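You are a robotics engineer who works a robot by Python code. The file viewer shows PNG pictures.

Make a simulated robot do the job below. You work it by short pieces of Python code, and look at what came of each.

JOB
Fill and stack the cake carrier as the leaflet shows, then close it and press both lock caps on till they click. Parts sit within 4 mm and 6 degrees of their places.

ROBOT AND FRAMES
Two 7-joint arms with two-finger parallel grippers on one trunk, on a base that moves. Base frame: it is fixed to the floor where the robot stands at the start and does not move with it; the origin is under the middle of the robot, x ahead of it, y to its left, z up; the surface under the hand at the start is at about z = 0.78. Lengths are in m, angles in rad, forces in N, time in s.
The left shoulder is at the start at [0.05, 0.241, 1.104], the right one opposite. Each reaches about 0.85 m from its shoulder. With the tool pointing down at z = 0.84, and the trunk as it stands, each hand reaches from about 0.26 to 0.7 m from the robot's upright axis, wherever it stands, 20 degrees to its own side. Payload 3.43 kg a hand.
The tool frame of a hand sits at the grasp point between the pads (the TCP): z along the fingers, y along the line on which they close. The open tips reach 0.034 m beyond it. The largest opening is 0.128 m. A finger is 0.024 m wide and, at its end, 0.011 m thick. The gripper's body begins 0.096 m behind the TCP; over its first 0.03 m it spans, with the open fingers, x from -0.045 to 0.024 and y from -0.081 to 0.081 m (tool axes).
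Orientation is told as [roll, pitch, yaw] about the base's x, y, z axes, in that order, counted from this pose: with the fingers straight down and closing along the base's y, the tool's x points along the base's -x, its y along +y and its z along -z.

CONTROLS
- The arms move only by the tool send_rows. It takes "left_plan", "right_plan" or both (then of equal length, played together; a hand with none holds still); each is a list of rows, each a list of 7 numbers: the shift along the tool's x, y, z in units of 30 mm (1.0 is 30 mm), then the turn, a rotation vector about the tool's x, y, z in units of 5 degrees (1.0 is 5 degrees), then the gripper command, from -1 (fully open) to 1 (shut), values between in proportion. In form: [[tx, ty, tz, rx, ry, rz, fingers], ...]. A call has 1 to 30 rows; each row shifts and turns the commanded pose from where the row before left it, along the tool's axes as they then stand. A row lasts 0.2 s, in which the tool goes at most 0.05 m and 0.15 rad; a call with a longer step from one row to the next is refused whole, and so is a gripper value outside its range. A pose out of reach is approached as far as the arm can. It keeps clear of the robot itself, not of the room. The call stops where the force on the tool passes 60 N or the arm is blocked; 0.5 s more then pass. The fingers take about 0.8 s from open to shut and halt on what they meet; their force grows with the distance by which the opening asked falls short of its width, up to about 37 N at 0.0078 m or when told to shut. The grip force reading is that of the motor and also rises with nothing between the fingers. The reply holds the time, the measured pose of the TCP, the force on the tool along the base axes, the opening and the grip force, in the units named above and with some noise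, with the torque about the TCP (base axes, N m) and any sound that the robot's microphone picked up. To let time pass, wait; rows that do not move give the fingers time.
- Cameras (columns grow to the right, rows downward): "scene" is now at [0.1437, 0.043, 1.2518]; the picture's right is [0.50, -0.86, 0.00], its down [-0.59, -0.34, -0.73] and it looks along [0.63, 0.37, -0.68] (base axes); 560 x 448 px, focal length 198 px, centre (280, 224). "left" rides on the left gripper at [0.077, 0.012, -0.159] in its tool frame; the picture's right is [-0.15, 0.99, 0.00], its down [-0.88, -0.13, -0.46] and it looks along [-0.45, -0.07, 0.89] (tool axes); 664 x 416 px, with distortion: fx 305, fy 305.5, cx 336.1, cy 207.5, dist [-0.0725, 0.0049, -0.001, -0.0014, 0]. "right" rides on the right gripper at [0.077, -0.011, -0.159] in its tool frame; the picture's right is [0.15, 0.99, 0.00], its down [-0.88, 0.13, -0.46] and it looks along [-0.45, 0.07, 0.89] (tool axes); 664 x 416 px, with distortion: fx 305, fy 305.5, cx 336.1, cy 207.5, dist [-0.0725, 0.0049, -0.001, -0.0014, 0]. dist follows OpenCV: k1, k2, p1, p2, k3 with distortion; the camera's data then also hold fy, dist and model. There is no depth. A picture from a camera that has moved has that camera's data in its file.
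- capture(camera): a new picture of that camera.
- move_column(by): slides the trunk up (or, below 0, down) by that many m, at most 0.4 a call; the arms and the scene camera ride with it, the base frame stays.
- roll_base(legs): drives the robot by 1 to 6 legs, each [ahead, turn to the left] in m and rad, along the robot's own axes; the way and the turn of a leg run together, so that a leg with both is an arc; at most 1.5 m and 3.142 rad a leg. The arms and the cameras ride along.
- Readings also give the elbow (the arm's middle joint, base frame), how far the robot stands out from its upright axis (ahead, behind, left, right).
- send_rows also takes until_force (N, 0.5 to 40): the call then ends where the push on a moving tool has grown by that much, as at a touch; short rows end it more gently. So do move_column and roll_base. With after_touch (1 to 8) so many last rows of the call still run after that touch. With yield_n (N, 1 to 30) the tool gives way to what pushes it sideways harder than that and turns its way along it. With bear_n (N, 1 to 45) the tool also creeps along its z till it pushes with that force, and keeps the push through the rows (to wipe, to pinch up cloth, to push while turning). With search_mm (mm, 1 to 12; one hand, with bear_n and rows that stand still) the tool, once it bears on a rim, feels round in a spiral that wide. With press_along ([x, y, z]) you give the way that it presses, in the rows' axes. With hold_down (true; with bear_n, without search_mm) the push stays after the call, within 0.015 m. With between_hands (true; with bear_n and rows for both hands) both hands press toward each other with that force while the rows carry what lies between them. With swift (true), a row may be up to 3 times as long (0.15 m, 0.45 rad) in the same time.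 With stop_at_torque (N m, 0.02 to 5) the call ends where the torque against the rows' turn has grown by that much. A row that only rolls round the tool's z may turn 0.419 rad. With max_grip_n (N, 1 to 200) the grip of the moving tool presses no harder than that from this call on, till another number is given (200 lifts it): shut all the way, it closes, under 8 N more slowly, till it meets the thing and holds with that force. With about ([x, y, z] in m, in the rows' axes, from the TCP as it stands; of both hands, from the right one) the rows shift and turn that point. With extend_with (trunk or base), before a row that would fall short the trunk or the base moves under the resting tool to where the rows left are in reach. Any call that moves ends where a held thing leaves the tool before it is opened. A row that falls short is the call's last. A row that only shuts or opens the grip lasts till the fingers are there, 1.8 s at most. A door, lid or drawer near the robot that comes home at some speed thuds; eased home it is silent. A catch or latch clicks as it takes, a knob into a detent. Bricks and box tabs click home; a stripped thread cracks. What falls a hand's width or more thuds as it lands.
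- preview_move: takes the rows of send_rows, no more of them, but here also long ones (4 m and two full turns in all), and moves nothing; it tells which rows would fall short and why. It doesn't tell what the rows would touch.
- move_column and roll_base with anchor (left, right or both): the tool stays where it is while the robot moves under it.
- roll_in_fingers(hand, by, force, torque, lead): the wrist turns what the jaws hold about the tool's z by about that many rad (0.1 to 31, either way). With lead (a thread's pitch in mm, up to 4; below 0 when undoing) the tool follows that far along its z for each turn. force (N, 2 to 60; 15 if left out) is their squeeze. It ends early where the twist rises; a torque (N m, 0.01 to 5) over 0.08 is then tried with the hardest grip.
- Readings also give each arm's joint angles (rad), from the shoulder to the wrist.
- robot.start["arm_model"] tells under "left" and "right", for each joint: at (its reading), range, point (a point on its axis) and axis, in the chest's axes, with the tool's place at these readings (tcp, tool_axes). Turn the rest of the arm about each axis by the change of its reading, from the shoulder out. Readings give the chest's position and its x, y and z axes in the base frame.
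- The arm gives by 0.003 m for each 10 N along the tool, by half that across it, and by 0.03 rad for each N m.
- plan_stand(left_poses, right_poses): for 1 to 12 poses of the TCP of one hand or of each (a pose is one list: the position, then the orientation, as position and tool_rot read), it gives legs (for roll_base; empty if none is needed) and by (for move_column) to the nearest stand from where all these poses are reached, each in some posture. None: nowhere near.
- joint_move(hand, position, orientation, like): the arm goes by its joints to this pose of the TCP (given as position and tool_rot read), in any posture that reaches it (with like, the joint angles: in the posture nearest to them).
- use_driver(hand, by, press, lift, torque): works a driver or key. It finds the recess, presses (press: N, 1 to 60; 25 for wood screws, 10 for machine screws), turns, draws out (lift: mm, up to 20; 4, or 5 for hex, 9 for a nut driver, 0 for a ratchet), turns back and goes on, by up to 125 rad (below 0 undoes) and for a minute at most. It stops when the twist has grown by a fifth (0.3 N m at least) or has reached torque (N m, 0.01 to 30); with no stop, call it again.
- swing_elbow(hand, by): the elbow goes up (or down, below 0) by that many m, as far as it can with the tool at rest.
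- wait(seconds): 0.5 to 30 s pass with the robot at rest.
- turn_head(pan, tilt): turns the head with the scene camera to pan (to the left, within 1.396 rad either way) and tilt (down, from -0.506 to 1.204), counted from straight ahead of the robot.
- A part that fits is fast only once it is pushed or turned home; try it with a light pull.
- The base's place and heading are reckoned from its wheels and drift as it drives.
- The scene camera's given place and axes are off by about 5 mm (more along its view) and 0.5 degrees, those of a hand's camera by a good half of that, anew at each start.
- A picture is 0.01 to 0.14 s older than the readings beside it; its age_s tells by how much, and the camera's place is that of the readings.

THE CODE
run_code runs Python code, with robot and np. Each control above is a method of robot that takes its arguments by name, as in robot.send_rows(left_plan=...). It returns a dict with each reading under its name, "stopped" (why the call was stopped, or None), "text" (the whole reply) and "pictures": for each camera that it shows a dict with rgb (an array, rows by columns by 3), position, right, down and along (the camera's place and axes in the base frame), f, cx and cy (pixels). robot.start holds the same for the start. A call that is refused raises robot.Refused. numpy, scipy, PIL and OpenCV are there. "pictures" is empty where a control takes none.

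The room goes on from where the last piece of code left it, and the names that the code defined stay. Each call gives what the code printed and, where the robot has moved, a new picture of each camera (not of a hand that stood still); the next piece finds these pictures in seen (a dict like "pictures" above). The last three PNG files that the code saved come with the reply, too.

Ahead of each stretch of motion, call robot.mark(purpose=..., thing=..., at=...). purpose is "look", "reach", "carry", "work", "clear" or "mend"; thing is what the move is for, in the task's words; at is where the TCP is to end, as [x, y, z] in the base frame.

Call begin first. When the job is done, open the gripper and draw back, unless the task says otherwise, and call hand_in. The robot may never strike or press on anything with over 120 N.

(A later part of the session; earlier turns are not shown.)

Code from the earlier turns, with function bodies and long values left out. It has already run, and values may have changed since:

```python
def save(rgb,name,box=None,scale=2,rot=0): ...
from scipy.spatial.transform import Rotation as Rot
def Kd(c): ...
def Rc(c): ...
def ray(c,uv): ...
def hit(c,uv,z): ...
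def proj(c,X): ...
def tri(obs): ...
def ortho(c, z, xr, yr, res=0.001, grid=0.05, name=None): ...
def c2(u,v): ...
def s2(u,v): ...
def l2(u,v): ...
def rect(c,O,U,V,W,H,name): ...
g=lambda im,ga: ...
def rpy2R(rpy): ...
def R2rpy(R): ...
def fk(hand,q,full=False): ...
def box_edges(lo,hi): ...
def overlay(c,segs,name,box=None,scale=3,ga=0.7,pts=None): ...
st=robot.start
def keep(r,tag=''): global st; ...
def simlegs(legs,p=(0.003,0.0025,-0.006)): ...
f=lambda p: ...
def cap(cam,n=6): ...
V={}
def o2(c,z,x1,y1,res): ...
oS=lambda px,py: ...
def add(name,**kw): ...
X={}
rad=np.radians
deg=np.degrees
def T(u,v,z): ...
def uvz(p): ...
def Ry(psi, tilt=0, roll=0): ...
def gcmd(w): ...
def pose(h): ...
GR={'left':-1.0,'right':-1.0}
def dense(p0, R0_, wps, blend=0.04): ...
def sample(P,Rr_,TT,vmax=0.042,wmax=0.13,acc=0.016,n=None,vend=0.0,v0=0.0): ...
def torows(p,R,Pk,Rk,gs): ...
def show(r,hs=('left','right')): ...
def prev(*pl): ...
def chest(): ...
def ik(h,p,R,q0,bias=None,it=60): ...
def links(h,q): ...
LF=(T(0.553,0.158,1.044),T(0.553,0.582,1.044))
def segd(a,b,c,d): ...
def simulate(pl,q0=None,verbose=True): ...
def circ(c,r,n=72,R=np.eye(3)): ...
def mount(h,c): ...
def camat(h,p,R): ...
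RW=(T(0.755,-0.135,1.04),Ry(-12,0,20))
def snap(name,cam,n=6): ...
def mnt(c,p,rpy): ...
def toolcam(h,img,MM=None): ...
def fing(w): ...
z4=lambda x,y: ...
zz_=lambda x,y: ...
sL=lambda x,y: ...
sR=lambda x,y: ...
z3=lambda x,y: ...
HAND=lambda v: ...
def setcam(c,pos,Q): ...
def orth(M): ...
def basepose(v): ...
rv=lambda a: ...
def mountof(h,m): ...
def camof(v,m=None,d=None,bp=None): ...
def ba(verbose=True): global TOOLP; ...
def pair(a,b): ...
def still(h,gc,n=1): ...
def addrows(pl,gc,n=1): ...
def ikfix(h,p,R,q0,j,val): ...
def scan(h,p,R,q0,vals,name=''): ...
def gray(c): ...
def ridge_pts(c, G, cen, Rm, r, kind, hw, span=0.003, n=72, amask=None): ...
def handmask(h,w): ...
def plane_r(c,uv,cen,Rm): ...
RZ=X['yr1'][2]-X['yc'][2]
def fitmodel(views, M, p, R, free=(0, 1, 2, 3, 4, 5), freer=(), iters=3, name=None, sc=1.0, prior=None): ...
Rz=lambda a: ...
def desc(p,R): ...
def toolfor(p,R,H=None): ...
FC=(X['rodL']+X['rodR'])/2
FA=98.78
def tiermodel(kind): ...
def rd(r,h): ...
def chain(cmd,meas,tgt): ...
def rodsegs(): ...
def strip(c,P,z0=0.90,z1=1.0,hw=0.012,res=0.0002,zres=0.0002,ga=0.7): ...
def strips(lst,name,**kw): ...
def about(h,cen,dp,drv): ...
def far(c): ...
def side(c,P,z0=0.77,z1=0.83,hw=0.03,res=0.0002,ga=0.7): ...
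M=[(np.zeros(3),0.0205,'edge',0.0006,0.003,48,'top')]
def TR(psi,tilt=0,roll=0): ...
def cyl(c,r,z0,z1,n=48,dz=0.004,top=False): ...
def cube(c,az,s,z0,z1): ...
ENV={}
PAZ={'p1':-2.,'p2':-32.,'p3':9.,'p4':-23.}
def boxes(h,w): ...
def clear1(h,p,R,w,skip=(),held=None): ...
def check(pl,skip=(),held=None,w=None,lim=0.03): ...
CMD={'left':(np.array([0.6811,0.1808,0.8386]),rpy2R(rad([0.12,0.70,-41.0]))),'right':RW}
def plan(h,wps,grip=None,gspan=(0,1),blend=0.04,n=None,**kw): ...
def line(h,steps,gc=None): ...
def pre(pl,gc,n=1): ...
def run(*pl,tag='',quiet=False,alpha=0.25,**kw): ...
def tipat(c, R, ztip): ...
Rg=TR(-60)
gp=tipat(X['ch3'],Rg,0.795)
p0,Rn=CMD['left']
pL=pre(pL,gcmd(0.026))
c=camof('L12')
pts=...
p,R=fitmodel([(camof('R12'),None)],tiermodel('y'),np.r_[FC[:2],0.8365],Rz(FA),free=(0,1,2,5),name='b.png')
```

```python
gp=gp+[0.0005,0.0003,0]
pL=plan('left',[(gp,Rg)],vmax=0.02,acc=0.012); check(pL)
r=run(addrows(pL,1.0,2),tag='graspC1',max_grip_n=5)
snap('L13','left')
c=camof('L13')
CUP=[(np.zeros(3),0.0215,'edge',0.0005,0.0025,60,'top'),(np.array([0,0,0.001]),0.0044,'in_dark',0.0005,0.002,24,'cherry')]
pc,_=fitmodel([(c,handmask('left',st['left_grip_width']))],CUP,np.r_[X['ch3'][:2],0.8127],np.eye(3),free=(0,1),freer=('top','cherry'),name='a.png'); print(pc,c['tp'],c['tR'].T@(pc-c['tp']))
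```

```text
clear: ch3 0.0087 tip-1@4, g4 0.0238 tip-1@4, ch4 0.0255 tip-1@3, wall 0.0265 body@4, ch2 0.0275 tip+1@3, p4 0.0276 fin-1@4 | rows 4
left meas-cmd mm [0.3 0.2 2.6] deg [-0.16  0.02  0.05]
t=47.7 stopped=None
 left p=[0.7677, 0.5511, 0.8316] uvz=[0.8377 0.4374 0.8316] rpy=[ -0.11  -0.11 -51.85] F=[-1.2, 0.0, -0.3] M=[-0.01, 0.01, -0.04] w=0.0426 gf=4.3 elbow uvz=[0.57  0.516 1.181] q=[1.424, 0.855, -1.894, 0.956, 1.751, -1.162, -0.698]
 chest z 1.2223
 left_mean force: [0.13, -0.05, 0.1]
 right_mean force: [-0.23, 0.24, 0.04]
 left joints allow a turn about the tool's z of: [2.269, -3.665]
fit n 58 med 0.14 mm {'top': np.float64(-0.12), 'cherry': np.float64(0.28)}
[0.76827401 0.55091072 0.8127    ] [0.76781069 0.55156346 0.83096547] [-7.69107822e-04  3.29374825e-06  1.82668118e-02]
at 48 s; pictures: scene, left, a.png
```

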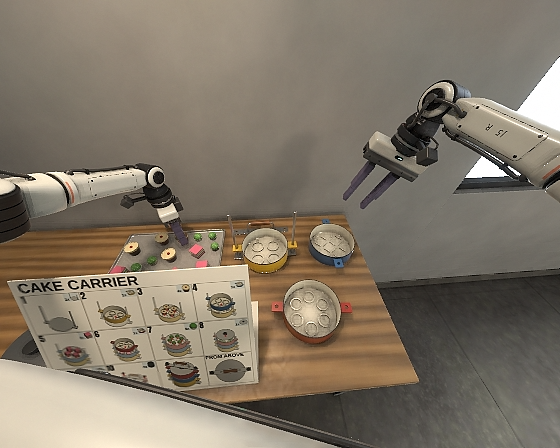

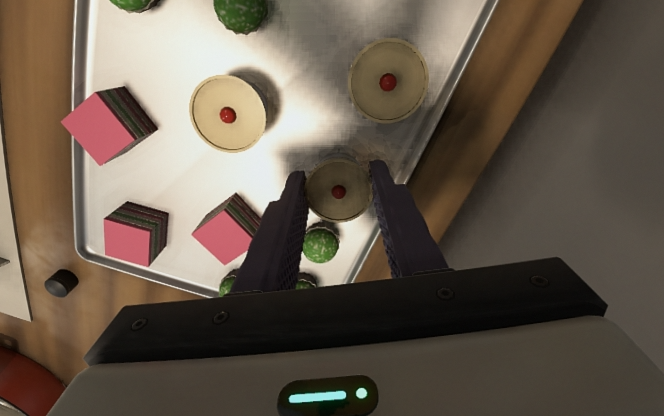

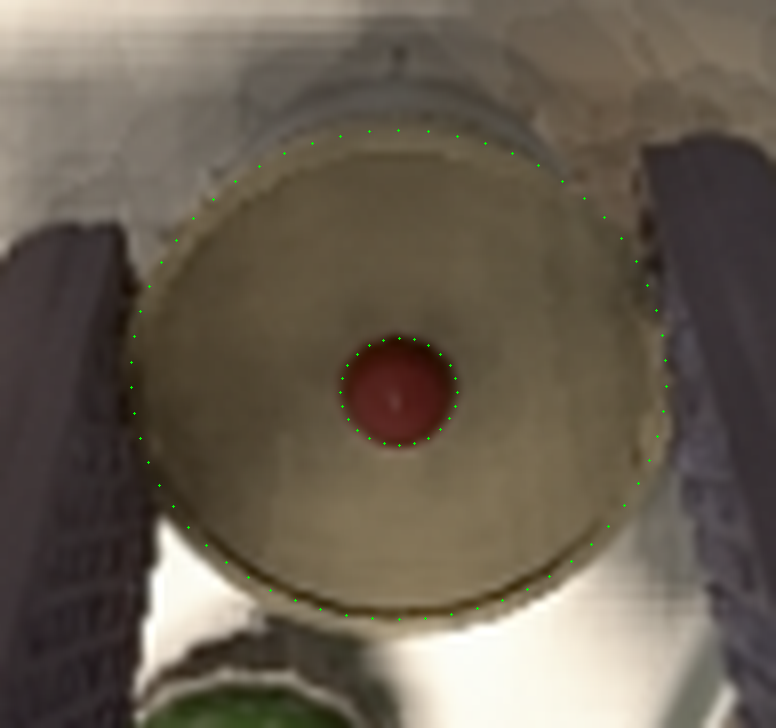

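```python
TC=np.array([0.7327,0.2385,0.8365]); TA=98.9
def pocket(name,r_=0.0278):
    a={'FL':(1,-1),'FR':(-1,-1),'NL':(1,1),'NR':(-1,1)}[name]; return TC+Rz(TA)@np.array([a[0]*r_,a[1]*r_,RZ])
for k in ('FL','FR','NL','NR'): print(k,uvz(pocket(k)).round(4))
def heldpos(c,pc): return c['tR'].T@(pc-c['tp'])
HC=heldpos(c,pc); del ENV['ch3']
def over(pk,R,ztop,H): return np.r_[pk[:2],ztop]-R@H
hv=over(pocket('FR'),Rg,0.8127+0.026,HC); print(hv)
p0,Rn=CMD['left']
pL=plan('left',[(np.r_[p0[:2],0.93],Rn),(T(0.835,0.19,0.94),Rg),(np.r_[hv[:2],0.93],Rg),(hv,Rg)],blend=[0.05,0.05,0.035],acc=0.014)
held=(HC,0.0217,0.034,0.004)
check(pL,held=held); simulate(pL); t=prev(pL)
if 'every row' in t:
    robot.mark(purpose='carry',thing='cupcake',at=[float(hv[0]),float(hv[1]),0.84])
    r=run(pL,tag='carryC1')
    snap('L14','left'); c=camof('L14'); mk=handmask('left',st['left_grip_width'])
    pc,_=fitmodel([(c,mk)],CUP,c['tp']+c['tR']@HC,np.eye(3),free=(0,1),freer=('top','cherry')); print(pc,heldpos(c,pc),HC)
    p,R=fitmodel([(c,mk)],[m for m in tiermodel('y') if m[6]!='hole'],TC,Rz(TA),free=(0,1,2,5),name='a.png'); print(desc(p,R))
```

```text
FL [0.7864 0.1611 0.7923]
FR [0.7872 0.1055 0.7923]
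NL [0.7308 0.1603 0.7923]
NR [0.7316 0.1047 0.7923]
[0.76398907 0.21593887 0.85696681]
clear: stack 0.0146 held@13, g4 0.0168 held@1, rodR 0.0176 body@14, wall 0.0257 body@4, rodL 0.0270 cam@15, ch2 0.0283 held@1 | rows 15
left sim q [ 1.48  0.24 -1.89  0.96  1.69 -1.24 -0.06] elbow [0.613 0.332 1.188] min axis-leaflet 0.138 err 0.0000
15 rows: every row is in reach
left meas-cmd mm [ 0.5 -1.8 -0.9] deg [-0.16  0.02  0.05]
t=51.1 stopped=None
 left p=[0.7645, 0.2141, 0.8561] uvz=[0.787  0.1042 0.8561] rpy=[ -0.11  -0.11 -51.85] F=[-0.4, -0.9, -0.5] M=[-0.03, 0.0, 0.02] w=0.0426 gf=4.5 elbow uvz=[0.612 0.331 1.185] q=[1.475, 0.248, -1.873, 0.965, 1.682, -1.248, -0.065]
 chest z 1.2206
 left joints allow a turn about the tool's z of: [2.793, -3.142]
fit n 63 med 0.14 mm {'top': np.float64(-0.22), 'cherry': np.float64(0.26)}
[0.76508214 0.21395717 0.83776599] [-8.01484716e-04 -1.65246990e-05  1.82668926e-02] [-7.69107822e-04  3.29374825e-06  1.82668118e-02]
fit n 212 med 0.14 mm {}
[0.7322 0.2354 0.837 ] az 99.22 tilt(x,y) [0. 0.]
at 51 s; pictures: scene, left, a.png
```

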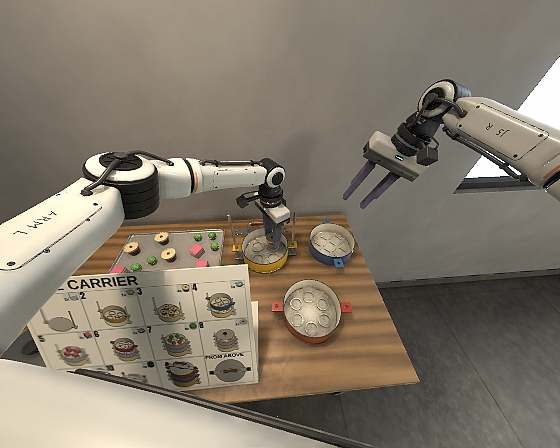

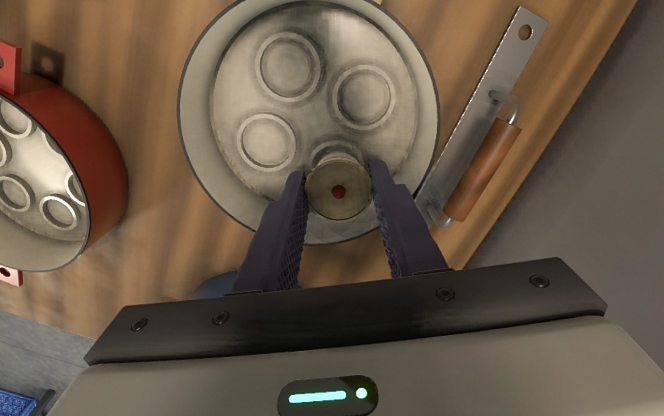

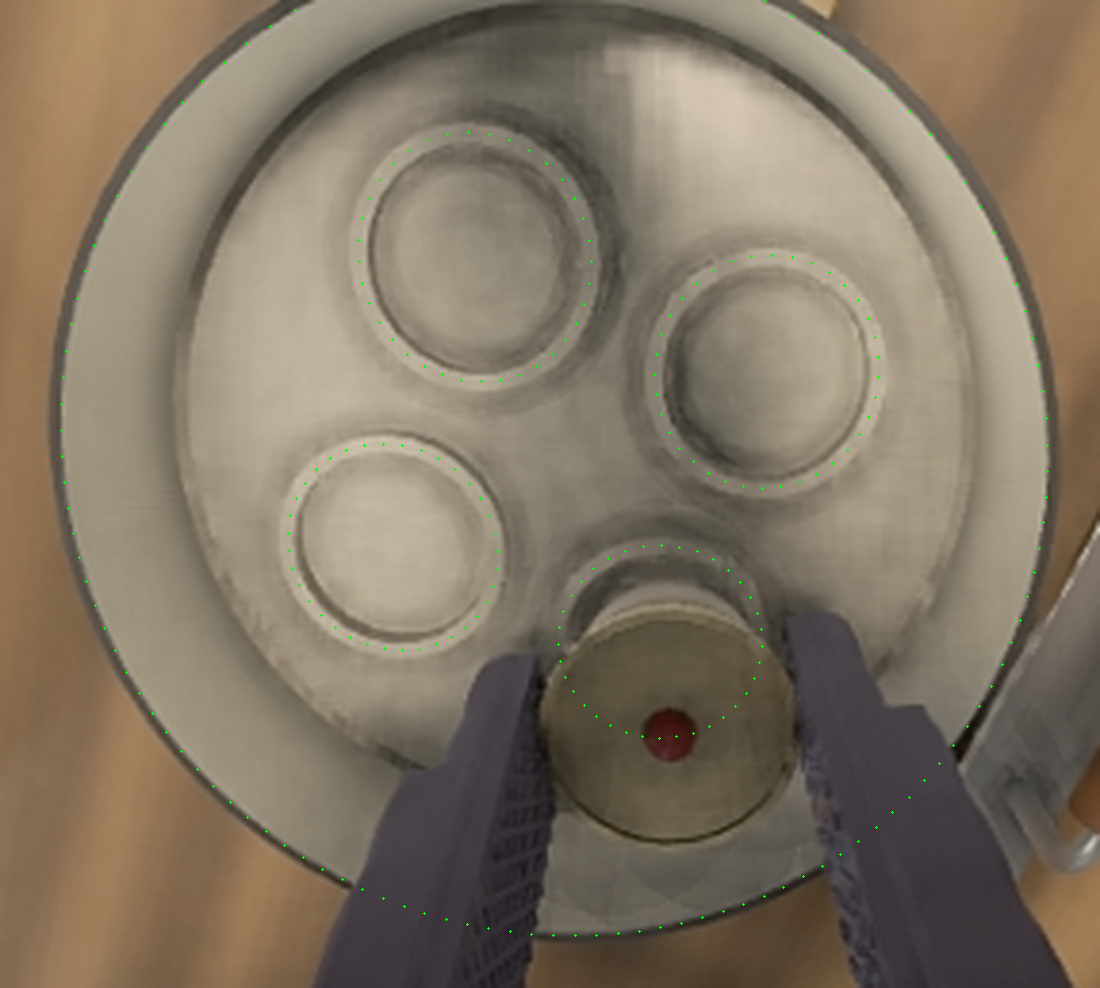

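```python
TC=p.copy(); TA=deg(np.arctan2(R[1,0],R[0,0]))
d=(pocket('FR')-pc)[:2]; print(d)
pL=line('left',[[d[0],d[1],-0.004],[0,0,-0.005],[0,0,-0.004]]+[[0,0,-0.002]]*4)
r=run(pL,tag='placeC1',until_force=2.0)
snap('L15','left'); c=camof('L15'); mk=handmask('left',st['left_grip_width'])
pc,_=fitmodel([(c,mk)],CUP,c['tp']+c['tR']@HC,np.eye(3),free=(0,1),freer=('top','cherry')); print(pc,heldpos(c,pc),HC)
p,R=fitmodel([(c,mk)],[m for m in tiermodel('y') if m[6]!='hole'],TC,Rz(TA),free=(0,1,2,5),name='a.png'); print(desc(p,R))
TC=p.copy(); TA=deg(np.arctan2(R[1,0],R[0,0])); print(pc-pocket('FR'))
```

```text
[-0.00103548 -0.00156472]
left meas-cmd mm [-0.5  0.5  0. ] deg [-0.12  0.01  0.04]
t=53.0 stopped=stopped in row 7 (left hand): the force on the tool changed by as much as was asked; the commanded pose now lies on the row's line, as far along as the tool got
 left p=[0.7626, 0.2144, 0.8391] uvz=[0.7852 0.1048 0.8391] rpy=[ -0.11  -0.11 -51.85] F=[0.1, 0.3, 1.1] M=[0.02, -0.01, -0.01] w=0.0426 gf=4.2 elbow uvz=[0.609 0.328 1.173] q=[1.438, 0.232, -1.871, 0.934, 1.667, -1.227, -0.075]
 chest z 1.2206
 left joints allow a turn about the tool's z of: [2.793, -3.142]
 stopped in row 7 (left hand): the force on the tool changed by as much as was asked; the commanded pose now lies on the row's line, as far along as the tool got
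fit n 56 med 0.21 mm {'top': np.float64(0.26), 'cherry': np.float64(0.12)}
[0.76340921 0.21436246 0.82032077] [-4.71328427e-04 -8.44333012e-05  1.82667415e-02] [-7.69107822e-04  3.29374825e-06  1.82668118e-02]
fit n 207 med 0.14 mm {}
[0.7317 0.2364 0.8368] az 99.17 tilt(x,y) [0. 0.]
[-0.00018544  0.00100544  0.02775427]
at 53 s; pictures: scene, left, a.png
```

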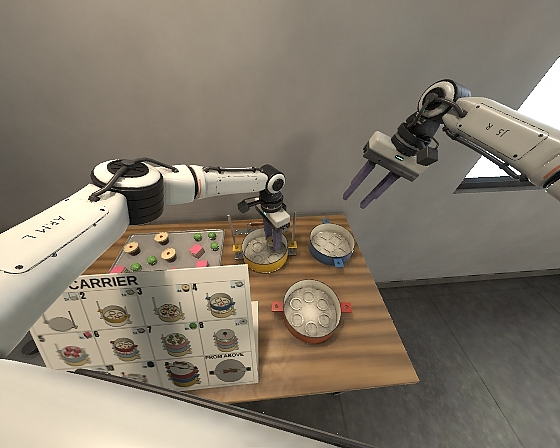

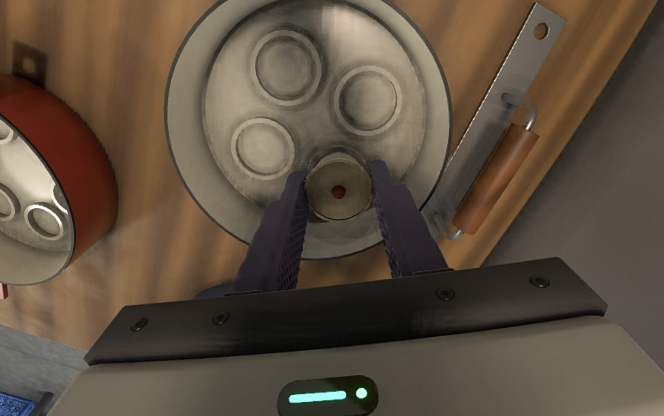

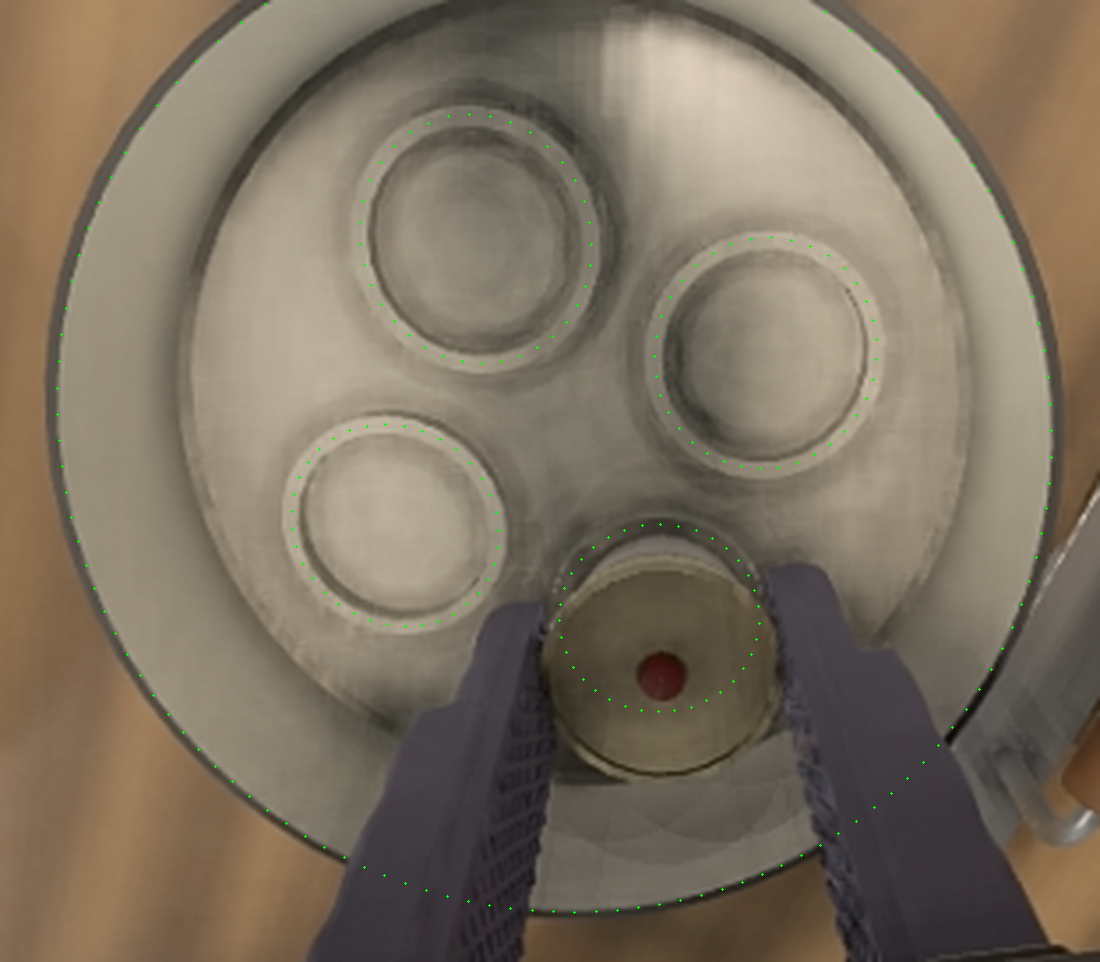

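```python
def ok(pl,skip=(),held=None,need=0.002,w=None):
    o=check(pl,skip=skip,held=held,w=w); h=pl['h']; q=np.array(st[h+'_joint angles']); m=9; me=0
    for p,R in zip(pl['P'],pl['R']):
        q,e=ik(h,p,R,q); k=links(h,q); m=min(m,segd(k[1],k[3],*LF)-0.065,segd(k[3],k[5],*LF)-0.047); me=max(me,e)
    print('arm-leaflet margin %.3f'%m,'q end',q.round(2))
    t=robot.preview_move(**{h+'_plan':pl['rows']})['text']
    good='every row' in t and m>0.02 and min([v[0] for v in o.values()]+[9])>need
    if not good: raise RuntimeError('plan not ok: '+t)
    return True
def fitcup(v,H):
    c=camof(v); mk=handmask('left',V[v]['w'])
    pc,_=fitmodel([(c,mk)],CUP,c['tp']+c['tR']@H,np.eye(3),free=(0,1),freer=('top','cherry')); return c,pc
NV=[15]
def shot(h='left'):
    NV[0]+=1; v=h[0].upper()+str(NV[0]); snap(v,h,4); return v
ENV['cFR']=cyl(pc,0.0217,0.808,0.8207,top=True)
ENV['stack']=np.vstack([cyl(TC,r_,0.785,0.837,120) for r_ in (0.0759,0.078)])
def pickcup(k,Rg,vias,wrel,zup=0.93):
    global HC,gp
    gp=tipat(X[k],Rg,0.7945); p0,Rn=CMD['left']; GR['left']=gcmd(wrel)
    wps=[(np.r_[p0[:2],zup],Rn)]+vias+[(np.r_[gp[:2],0.905],Rg),(gp,Rg)]
    pL=plan('left',wps,grip=gcmd(0.062),gspan=(1.0,len(wps)-1.5),blend=[0.035]+[0.06]*len(vias)+[0.045],acc=0.014)
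    pL=pre(pL,gcmd(wrel)); ok(pL)
    robot.mark(purpose='reach',thing='cupcake',at=[float(x) for x in gp])
    r=run(addrows(pL,1.0,1),tag='grasp'+k,max_grip_n=5)
    v=shot(); c=camof(v)
    c,pc=fitcup(v,c['tR'].T@(np.r_[X[k][:2],0.8127]-c['tp'])); HC=heldpos(c,pc); print('held',HC.round(4)); del ENV[k]
    assert 0.04<st['left_grip_width']<0.046
def carrycup(pk,Rg,vias,zup=0.93):
    global TC,TA,pc
    hv=over(pocket(pk),Rg,0.8205+0.018,HC); p0,Rn=CMD['left']
    wps=[(np.r_[p0[:2],zup-0.01],Rn)]+vias+[(np.r_[hv[:2],zup],Rg),(hv,Rg)]
    pL=plan('left',wps,blend=[0.05]+[0.05]*len(vias)+[0.03],acc=0.014)
    ok(pL,held=(HC,0.0217,0.034,0.004))
    robot.mark(purpose='carry',thing='cupcake',at=[float(hv[0]),float(hv[1]),float(hv[2]-0.018)])
    r=run(pL,tag='carry'+pk)
    v=shot(); c,pc=fitcup(v,HC); print('held',heldpos(c,pc).round(4))
    p,R=fitmodel([(c,handmask('left',V[v]['w']))],[m for m in tiermodel('y') if m[6]!='hole'],TC,Rz(TA),free=(0,1,2,5),name='a.png',prior=[.003,.003,.001,1,1,rad(.3)]); print(desc(p,R))
    TC=p.copy(); TA=deg(np.arctan2(R[1,0],R[0,0])); print('offset',(pocket(pk)-pc).round(4))
Rg=TR(-60)
pickcup('ch1',Rg,[(T(0.835,0.19,0.94),Rg),(T(0.825,0.4,0.935),Rg)],0.052)
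carrycup('NL',Rg,[(T(0.69,0.30,0.94),Rg),(T(0.68,0.21,0.94),Rg)])
```

```text
clear: stack 0.0031 fin+1@1, cFR 0.0037 tip+1@1, ch1 0.0093 tip+1@19, rodL 0.0129 cam@1, rodR 0.0168 body@1, g1 0.0259 fin-1@20 | rows 20
arm-leaflet margin 0.070 q end [ 1.38  1.11 -1.89  0.89  1.83 -1.14 -1.04]
left meas-cmd mm [-1.   1.4  1.4] deg [ 0.43  0.19 -0.01]
t=59.6 stopped=None
 left p=[0.7037, 0.7038, 0.8299] uvz=[0.7958 0.5976 0.8299] rpy=[  0.11   0.46 -51.91] F=[-0.3, 1.0, 0.3] M=[0.0, -0.01, 0.02] w=0.0430 gf=5.5 elbow uvz=[0.521 0.578 1.184] q=[1.4, 1.115, -1.909, 0.899, 1.824, -1.145, -1.035]
 chest z 1.2182
 left joints allow a turn about the tool's z of: [1.92, -4.014]
fit n 57 med 0.09 mm {'top': np.float64(-0.04), 'cherry': np.float64(0.24)}
held [-0.0015  0.0001  0.016 ]
clear: stack 0.0149 held@16, rodL 0.0170 body@16 | rows 18
arm-leaflet margin 0.073 q end [ 1.51  0.51 -1.89  1.44  1.56 -1.22  0.16]
left meas-cmd mm [-0.5  1.9  1.3] deg [ 0.2  -0.06  0.05]
t=63.7 stopped=None
 left p=[0.6984, 0.2624, 0.8558] uvz=[0.7284 0.1614 0.8558] rpy=[  0.17   0.11 -51.85] F=[0.5, -1.0, -0.3] M=[-0.04, -0.01, 0.01] w=0.0430 gf=5.7 elbow uvz=[0.607 0.417 1.194] q=[1.492, 0.52, -1.866, 1.442, 1.541, -1.234, 0.162]
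 chest z 1.2185
 left joints allow a turn about the tool's z of: [3.142, -2.793]
fit n 55 med 0.08 mm {'top': np.float64(-0.04), 'cherry': np.float64(0.23)}
held [-0.0015 -0.      0.016 ]
fit n 130 med 0.12 mm {}
[0.7316 0.2375 0.8377] az 99.65 tilt(x,y) [0. 0.]
offset [-0.0001 -0.0013 -0.0456]
at 64 s; pictures: scene, left, a.png
```

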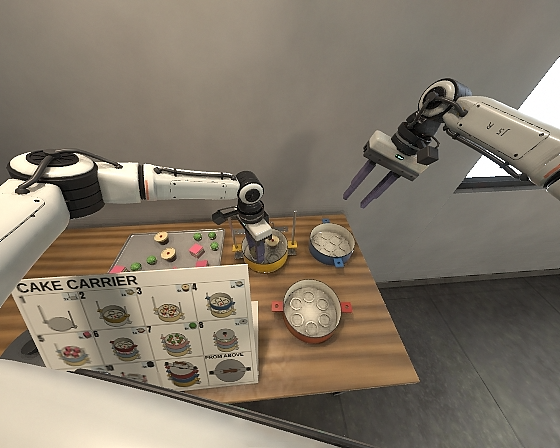

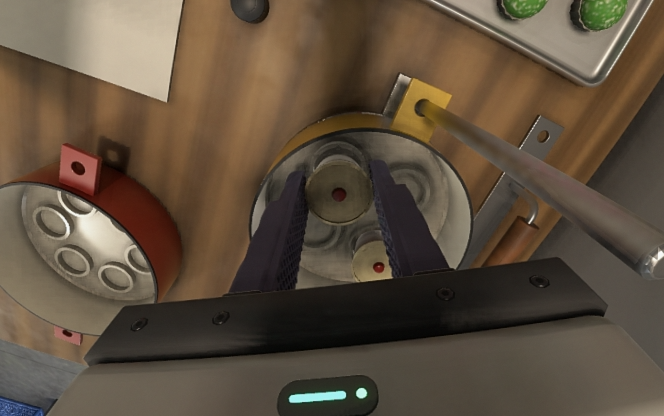

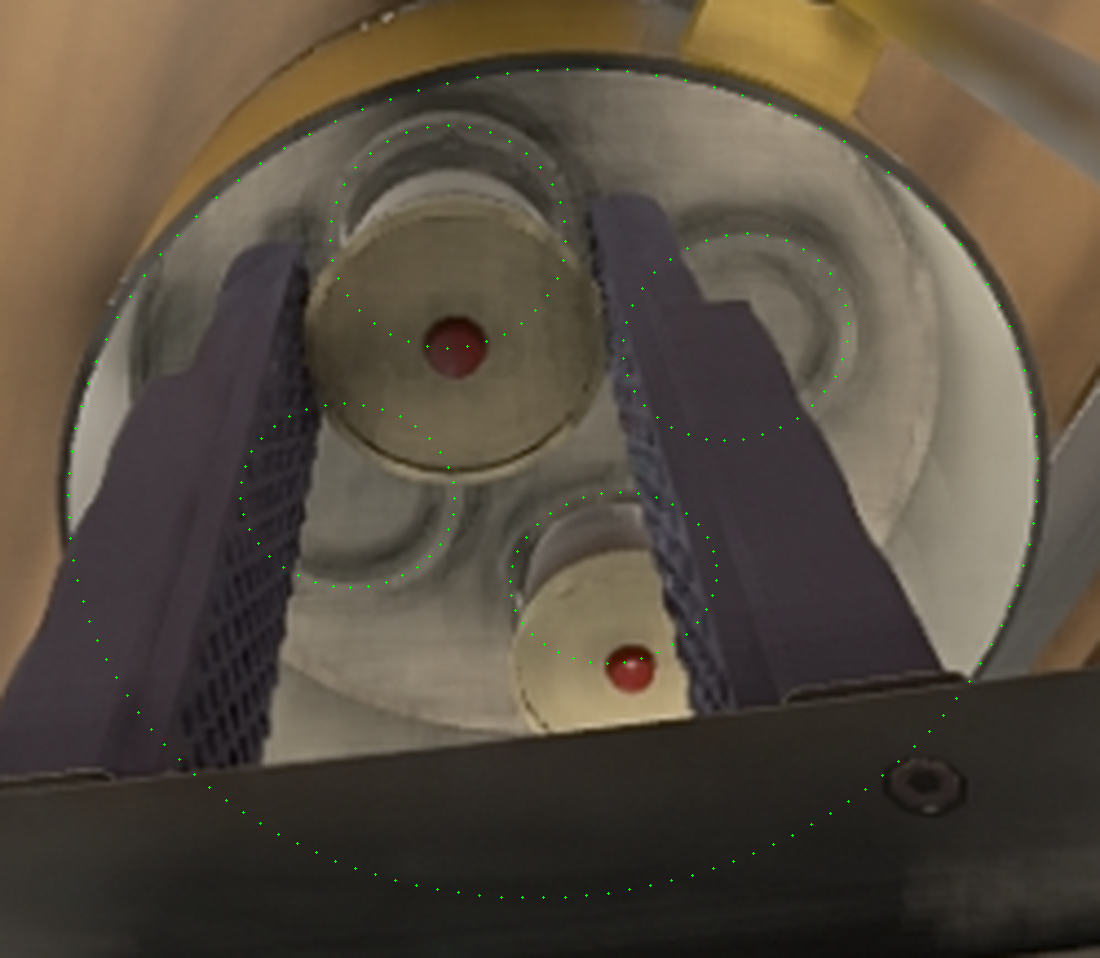

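```python
def settle(pk,name,ztop=0.8205):
    global pc
    c=camof('L%d'%NV[0]); d=(pocket(pk)-pc)[:2]+0.5*(c['tp']-CMD['left'][0])[:2]; dz=pc[2]-ztop
    pL=line('left',[[d[0],d[1],-0.004]]+[[0,0,-(dz-0.004-0.003)/2]]*2+[[0,0,-0.002]]*4)
    r=run(pL,tag='place'+pk,until_force=2.0)
    v=shot(); c,pc=fitcup(v,HC); print('held',heldpos(c,pc).round(4))
    p,R=fitmodel([(c,handmask('left',V[v]['w']))],[m for m in tiermodel('y') if m[6]!='hole'],TC,Rz(TA),free=(0,1,2,5),name='a.png',prior=[.003,.003,.001,1,1,rad(.2)]); print(desc(p,R))
    print('offset',(pc-(p+R@Rz(TA).T@(pocket(pk)-TC))).round(4))
    ENV[name]=cyl(pc,0.0217,0.808,0.8207,top=True)
TA=99.25
settle('NL','cNL')
TC=np.array([0.7318,0.2366,0.837])
for psi,tilt in ((45,10),(45,8),(50,8),(45,12)):
    Rg=TR(psi,tilt); gp_=tipat(X['ch2'],Rg,0.7945); H=Rg.T@(np.r_[X['ch2'][:2],0.8127]-gp_)
    print(psi,tilt,{k:(round(v[0],4),v[1]) for k,v in clear1('left',over(pocket('FL'),Rg,0.8205,H),Rg,0.049).items() if v[0]<0.03})
for psi,tilt in ((45,-10),(45,-8),(45,-12)):
    Rg=TR(psi,tilt); gp_=tipat(X['ch4'],Rg,0.7945); H=Rg.T@(np.r_[X['ch4'][:2],0.8127]-gp_)
    print(psi,tilt,{k:(round(v[0],4),v[1]) for k,v in clear1('left',over(pocket('NR'),Rg,0.8205,H),Rg,0.049).items() if v[0]<0.03})
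```

```text
left meas-cmd mm [ 0.5 -0.   0. ] deg [ 0.15 -0.05  0.04]
t=65.4 stopped=stopped in row 6 (left hand): the force on the tool changed by as much as was asked; the commanded pose now lies on the row's line, as far along as the tool got
 left p=[0.6993, 0.2607, 0.8363] uvz=[0.7291 0.1596 0.8363] rpy=[  0.17   0.11 -51.85] F=[-0.3, 0.5, 0.3] M=[0.02, 0.0, 0.0] w=0.0430 gf=5.9 elbow uvz=[0.609 0.41  1.18 ] q=[1.457, 0.503, -1.869, 1.408, 1.522, -1.208, 0.154]
 chest z 1.2184
 left joints allow a turn about the tool's z of: [3.142, -2.793]
 stopped in row 6 (left hand): the force on the tool changed by as much as was asked; the commanded pose now lies on the row's line, as far along as the tool got
fit n 61 med 0.09 mm {'top': np.float64(-0.24), 'cherry': np.float64(0.28)}
held [-0.0016 -0.      0.016 ]
fit n 132 med 0.15 mm {}
[0.7317 0.237  0.8369] az 99.30 tilt(x,y) [0. 0.]
offset [0.001  0.0001 0.0283]
45 10 {'rodL': (np.float64(0.0222), 'body'), 'stack': (np.float64(0.0113), 'fin+1'), 'cFR': (np.float64(0.0033), 'tip-1'), 'cNL': (np.float64(0.0041), 'tip+1')}
45 8 {'rodL': (np.float64(0.018), 'body'), 'stack': (np.float64(0.0106), 'fin+1'), 'cFR': (np.float64(0.0036), 'tip-1'), 'cNL': (np.float64(0.0045), 'tip+1')}
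50 8 {'rodL': (np.float64(0.0239), 'body'), 'stack': (np.float64(0.0097), 'fin-1'), 'cFR': (np.float64(0.0065), 'tip-1'), 'cNL': (np.float64(0.0017), 'tip+1')}
45 12 {'rodL': (np.float64(0.0265), 'body'), 'stack': (np.float64(0.0113), 'tip+1'), 'cFR': (np.float64(0.003), 'tip-1'), 'cNL': (np.float64(0.0037), 'tip+1')}
45 -10 {'rodR': (np.float64(0.0182), 'body'), 'stack': (np.float64(0.0117), 'fin-1'), 'cFR': (np.float64(0.0054), 'tip-1'), 'cNL': (np.float64(0.0047), 'tip+1')}
45 -8 {'rodR': (np.float64(0.014), 'body'), 'stack': (np.float64(0.0111), 'fin-1'), 'cFR': (np.float64(0.0058), 'tip-1'), 'cNL': (np.float64(0.005), 'tip+1')}
45 -12 {'rodR': (np.float64(0.0224), 'body'), 'stack': (np.float64(0.0117), 'tip-1'), 'cFR': (np.float64(0.0051), 'tip-1'), 'cNL': (np.float64(0.0043), 'tip+1')}
at 65 s; pictures: scene, left, a.png
```

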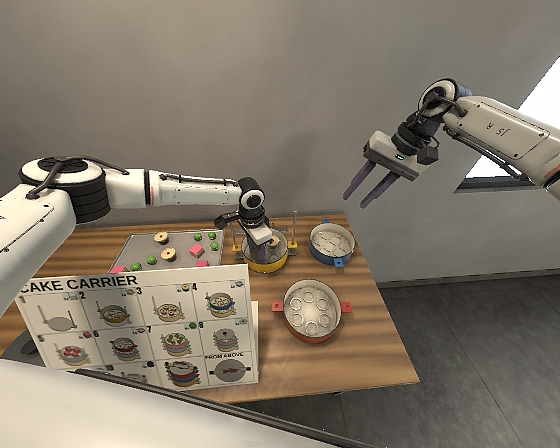

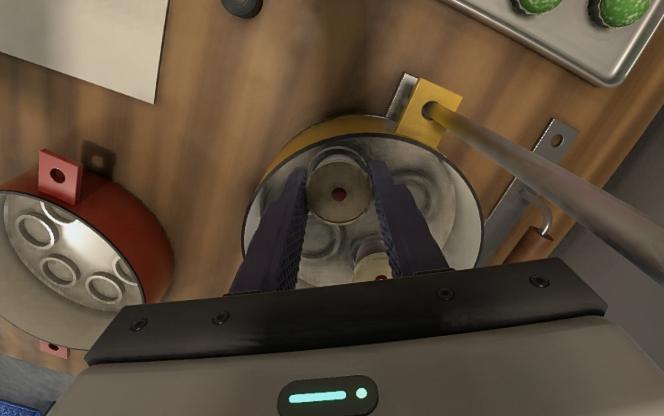

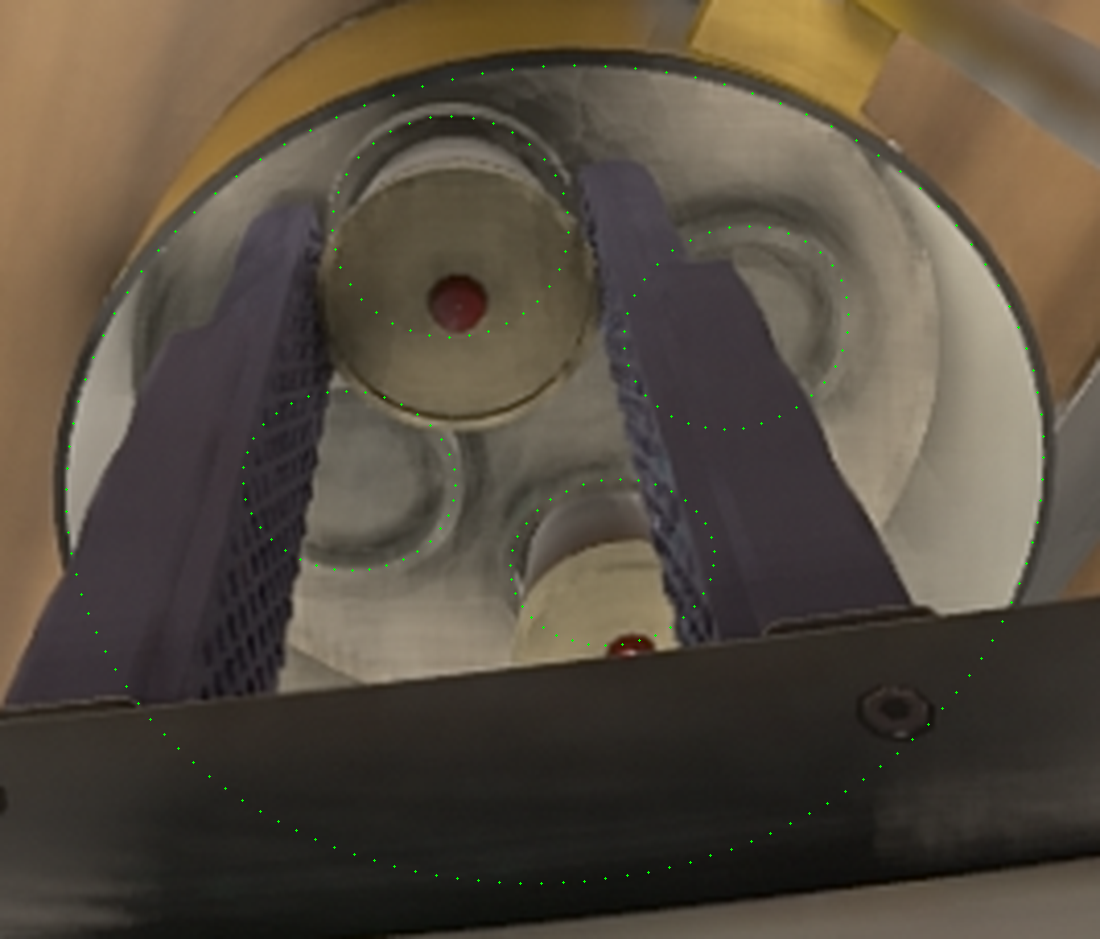

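```python
def pickcup(k,Rg,vias,wrel,zup=0.93,dx=0):
    global HC,gp
    gp=tipat(X[k],Rg,0.7945); xh=Rg[:,0]*[1,1,0]; gp=gp+dx*xh; p0,Rn=CMD['left']; GR['left']=gcmd(wrel)
    wps=[(np.r_[p0[:2],zup],Rn)]+vias+[(np.r_[gp[:2],0.905],Rg),(gp,Rg)]
    pL=plan('left',wps,grip=gcmd(0.062),gspan=(1.0,len(wps)-1.5),blend=[0.035]+[0.06]*len(vias)+[0.045],acc=0.014)
    pL=pre(pL,gcmd(wrel)); ok(pL)
    robot.mark(purpose='reach',thing='cupcake',at=[float(x) for x in gp])
    r=run(addrows(pL,1.0,1),tag='grasp'+k,max_grip_n=5)
    v=shot(); c=camof(v)
    c,pc=fitcup(v,c['tR'].T@(np.r_[X[k][:2],0.8127]-c['tp'])); HC=heldpos(c,pc); print('held',HC.round(4)); del ENV[k]
    assert 0.04<st['left_grip_width']<0.046
def carrycup(pk,Rg,vias,zup=0.93,hov=0.024):
    global TC,TA,pc
    hv=over(pocket(pk),Rg,0.8205+hov,HC); p0,Rn=CMD['left']
    wps=[(np.r_[p0[:2],zup-0.01],Rn)]+vias+[(np.r_[hv[:2],zup],Rg),(hv,Rg)]
    pL=plan('left',wps,blend=[0.05]+[0.05]*len(vias)+[0.03],acc=0.014)
    ok(pL,held=(HC,0.0217,0.034,0.004))
    robot.mark(purpose='carry',thing='cupcake',at=[float(hv[0]),float(hv[1]),float(hv[2]-hov)])
    r=run(pL,tag='carry'+pk)
    v=shot(); c,pc=fitcup(v,HC); print('held',heldpos(c,pc).round(4))
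    p,R=fitmodel([(c,handmask('left',V[v]['w']))],[m for m in tiermodel('y') if m[6]!='hole'],TC,Rz(TA),free=(0,1,2,5),name='a.png',prior=[.003,.003,.001,1,1,rad(.1)]); print(desc(p,R))
    TC=p.copy(); print('offset',(pocket(pk)-pc).round(4))
Rg=TR(46,8)
pickcup('ch2',Rg,[(T(0.685,0.22,0.945),TR(-50)),(T(0.74,0.36,0.94),TR(0,4))],0.052,dx=-0.0015)
carrycup('FL',Rg,[(T(0.835,0.30,0.945),Rg),(T(0.835,0.205,0.945),Rg)],zup=0.94)
```

```text
clear: stack 0.0008 fin-1@1, cNL 0.0033 tip+1@1, ch2 0.0093 tip+1@22, rodL 0.0134 fin+1@6 | rows 23
arm-leaflet margin 0.076 q end [ 1.42  0.99 -1.9   1.06  1.59 -1.08  1.18]
Traceback (most recent call last):
  File "code41", line 25, in <module>
    pickcup('ch2',Rg,[(T(0.685,0.22,0.945),TR(-50)),(T(0.74,0.36,0.94),TR(0,4))],0.052,dx=-0.0015)
    ~~~~~~~^^^^^^^^^^^^^^^^^^^^^^^^^^^^^^^^^^^^^^^^^^^^^^^^^^^^^^^^^^^^^^^^^^^^^^^^^^^^^^^^^^^^^^^
  File "code41", line 7, in pickcup
    pL=pre(pL,gcmd(wrel)); ok(pL)
                           ~~^^^^
  File "code39", line 9, in ok
    if not good: raise RuntimeError('plan not ok: '+t)
                 ^^^^^^^^^^^^^^^^^^^^^^^^^^^^^^^^^^^^^
RuntimeError: plan not ok: every row is in reach
at 65 s; pictures: scene
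```

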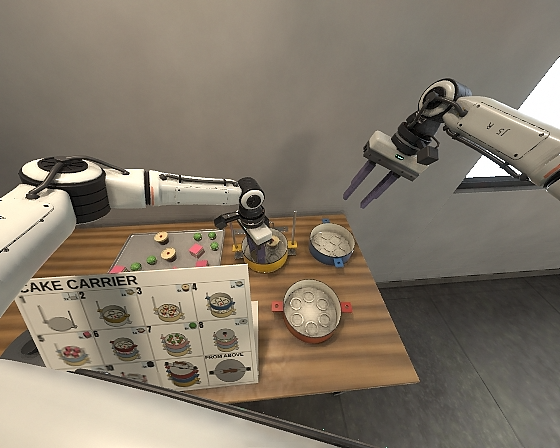

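```python
pickcup('ch2',Rg,[(T(0.665,0.20,0.96),TR(-52)),(T(0.70,0.36,0.96),TR(-5,4))],0.049,zup=0.94,dx=-0.0015)
carrycup('FL',Rg,[(T(0.84,0.30,0.945),Rg),(T(0.84,0.20,0.945),Rg)],zup=0.94)
```

```text
clear: cNL 0.0018 tip+1@1, stack 0.0023 fin-1@1, ch2 0.0093 tip+1@23, rodL 0.0169 body@4 | rows 24
arm-leaflet margin 0.077 q end [ 1.43  0.99 -1.91  1.06  1.59 -1.08  1.18]
Traceback (most recent call last):
  File "code42", line 2, in <module>
    pickcup('ch2',Rg,[(T(0.665,0.20,0.96),TR(-52)),(T(0.70,0.36,0.96),TR(-5,4))],0.049,zup=0.94,dx=-0.0015)
    ~~~~~~~^^^^^^^^^^^^^^^^^^^^^^^^^^^^^^^^^^^^^^^^^^^^^^^^^^^^^^^^^^^^^^^^^^^^^^^^^^^^^^^^^^^^^^^^^^^^^^^^
  File "code41", line 7, in pickcup
    pL=pre(pL,gcmd(wrel)); ok(pL)
                           ~~^^^^
  File "code39", line 9, in ok
    if not good: raise RuntimeError('plan not ok: '+t)
                 ^^^^^^^^^^^^^^^^^^^^^^^^^^^^^^^^^^^^^
RuntimeError: plan not ok: every row is in reach
at 65 s; pictures: scene
```

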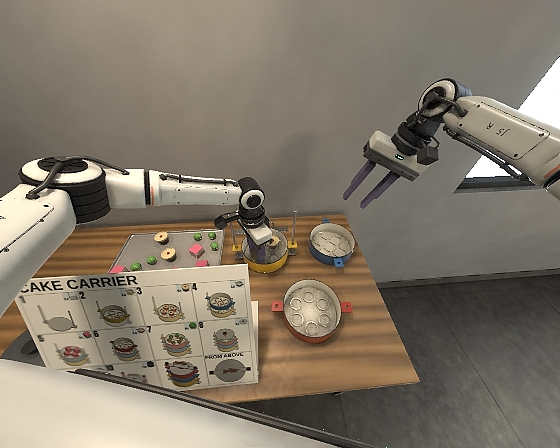

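```python
ok.__defaults__=((),None,0.001,None)
pickcup('ch2',Rg,[(T(0.665,0.20,0.96),TR(-52)),(T(0.70,0.36,0.96),TR(-5,4))],0.0495,zup=0.94,dx=-0.0015)
carrycup('FL',Rg,[(T(0.84,0.30,0.945),Rg),(T(0.84,0.20,0.945),Rg)],zup=0.94)
```

```text
clear: cNL 0.0020 tip+1@1, stack 0.0020 fin-1@1, ch2 0.0093 tip+1@23, rodL 0.0169 body@4 | rows 24
arm-leaflet margin 0.077 q end [ 1.43  0.99 -1.91  1.06  1.59 -1.08  1.18]
left meas-cmd mm [ 0.6 -1.5 -0.7] deg [-0.07 -0.23  0.07]
t=73.1 stopped=None
 left p=[0.7574, 0.6184, 0.8276] uvz=[0.837  0.5055 0.8276] rpy=[-0.23 -8.08 54.2 ] F=[0.8, -0.3, 0.8] M=[0.02, 0.01, 0.02] w=0.0423 gf=8.2 elbow uvz=[0.546 0.551 1.183] q=[1.398, 0.993, -1.861, 1.059, 1.564, -1.086, 1.187]
 chest z 1.2209
 left joints allow a turn about the tool's z of: [4.189, -1.745]
fit n 60 med 0.23 mm {'top': np.float64(0.51), 'cherry': np.float64(0.2)}
held [-0.0007  0.0001  0.0148]
clear: cNL 0.0113 held@15, cFR 0.0114 held@15, stack 0.0147 held@15, rodL 0.0188 body@15 | rows 16
arm-leaflet margin 0.077 q end [ 1.48  0.39 -1.85  1.21  1.46 -1.29  1.94]
left meas-cmd mm [-0.3  0.9  2.4] deg [0.06 0.24 0.13]
t=76.7 stopped=None
 left p=[0.7529, 0.2671, 0.8614] uvz=[0.783  0.1584 0.8614] rpy=[ 0.23 -7.91 54.2 ] F=[0.2, -0.1, -0.7] M=[-0.01, 0.02, -0.01] w=0.0423 gf=8.1 elbow uvz=[0.612 0.377 1.194] q=[1.506, 0.391, -1.885, 1.218, 1.497, -1.281, 1.943]
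 chest z 1.2184
 left joints allow a turn about the tool's z of: [4.887, -1.047]
fit n 57 med 0.26 mm {'top': np.float64(1.47), 'cherry': np.float64(0.25)}
held [-0.001   0.0001  0.0148]
fit n 179 med 0.23 mm {}
[0.7325 0.2388 0.8378] az 99.80 tilt(x,y) [0. 0.]
offset [ 0.0008  0.002  -0.0528]
at 77 s; pictures: scene, left, a.png
```

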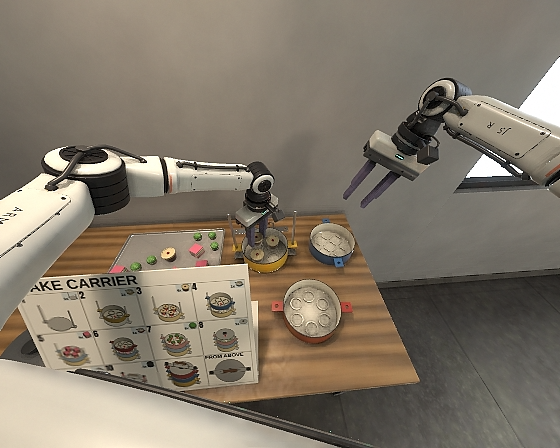

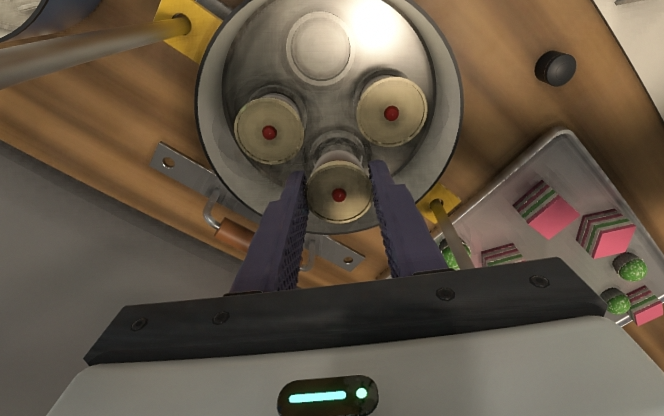

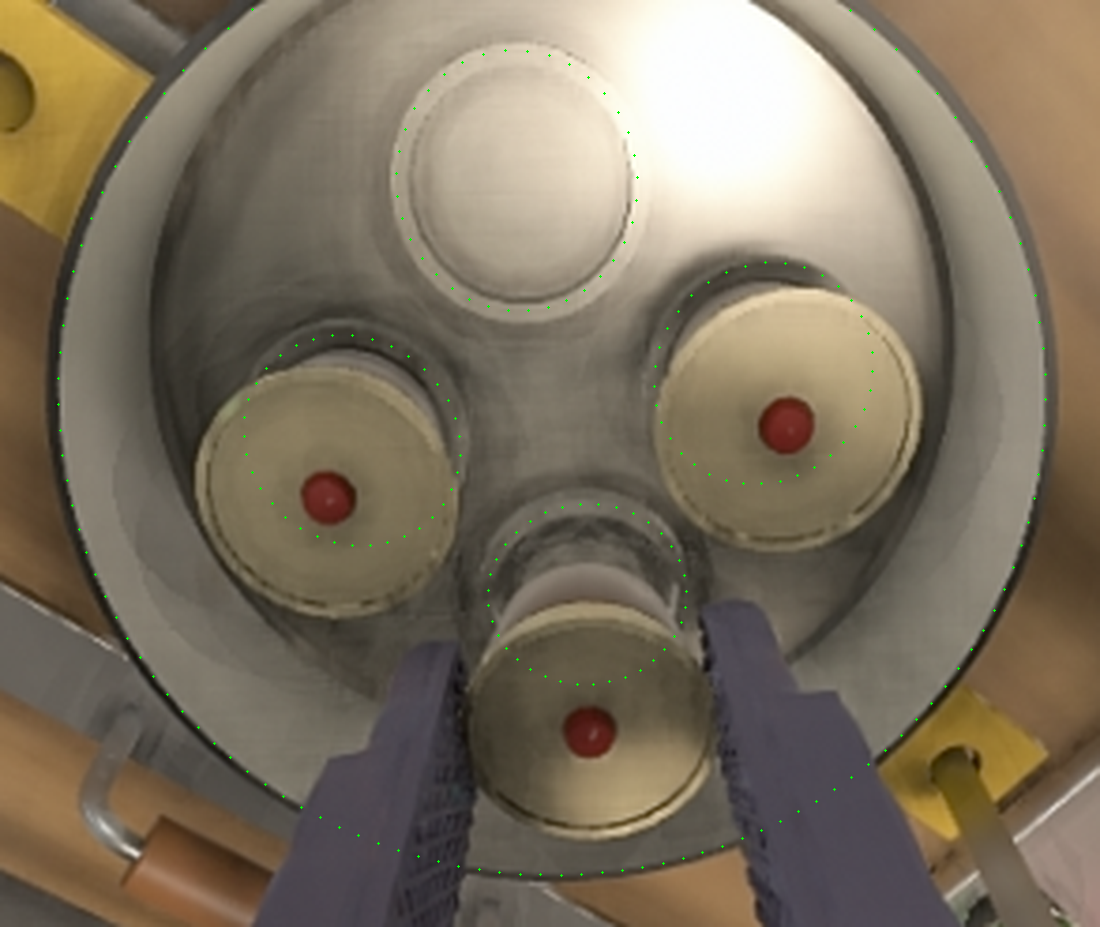

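```python
TA=99.45
settle('FL','cFL')
```

```text
left meas-cmd mm [ 0.8 -0.3  0. ] deg [-0.02  0.09  0.08]
t=78.7 stopped=stopped in row 5 (left hand): the force on the tool changed by as much as was asked; the commanded pose now lies on the row's line, as far along as the tool got
 left p=[0.7546, 0.2681, 0.8376] uvz=[0.7848 0.1591 0.8376] rpy=[ 0.11 -7.91 54.2 ] F=[0.2, -0.5, 0.5] M=[-0.01, 0.01, 0.03] w=0.0423 gf=7.5 elbow uvz=[0.611 0.372 1.178] q=[1.457, 0.377, -1.888, 1.178, 1.473, -1.246, 1.932]
 chest z 1.2184
 left joints allow a turn about the tool's z of: [4.887, -1.047]
 stopped in row 5 (left hand): the force on the tool changed by as much as was asked; the commanded pose now lies on the row's line, as far along as the tool got
fit n 56 med 0.39 mm {'top': np.float64(0.52), 'cherry': np.float64(0.04)}
held [-0.0006  0.0001  0.0147]
fit n 179 med 0.16 mm {}
[0.7326 0.2385 0.8371] az 99.64 tilt(x,y) [0. 0.]
offset [ 0.0003 -0.0008  0.0289]
at 79 s; pictures: scene, left, a.png
```

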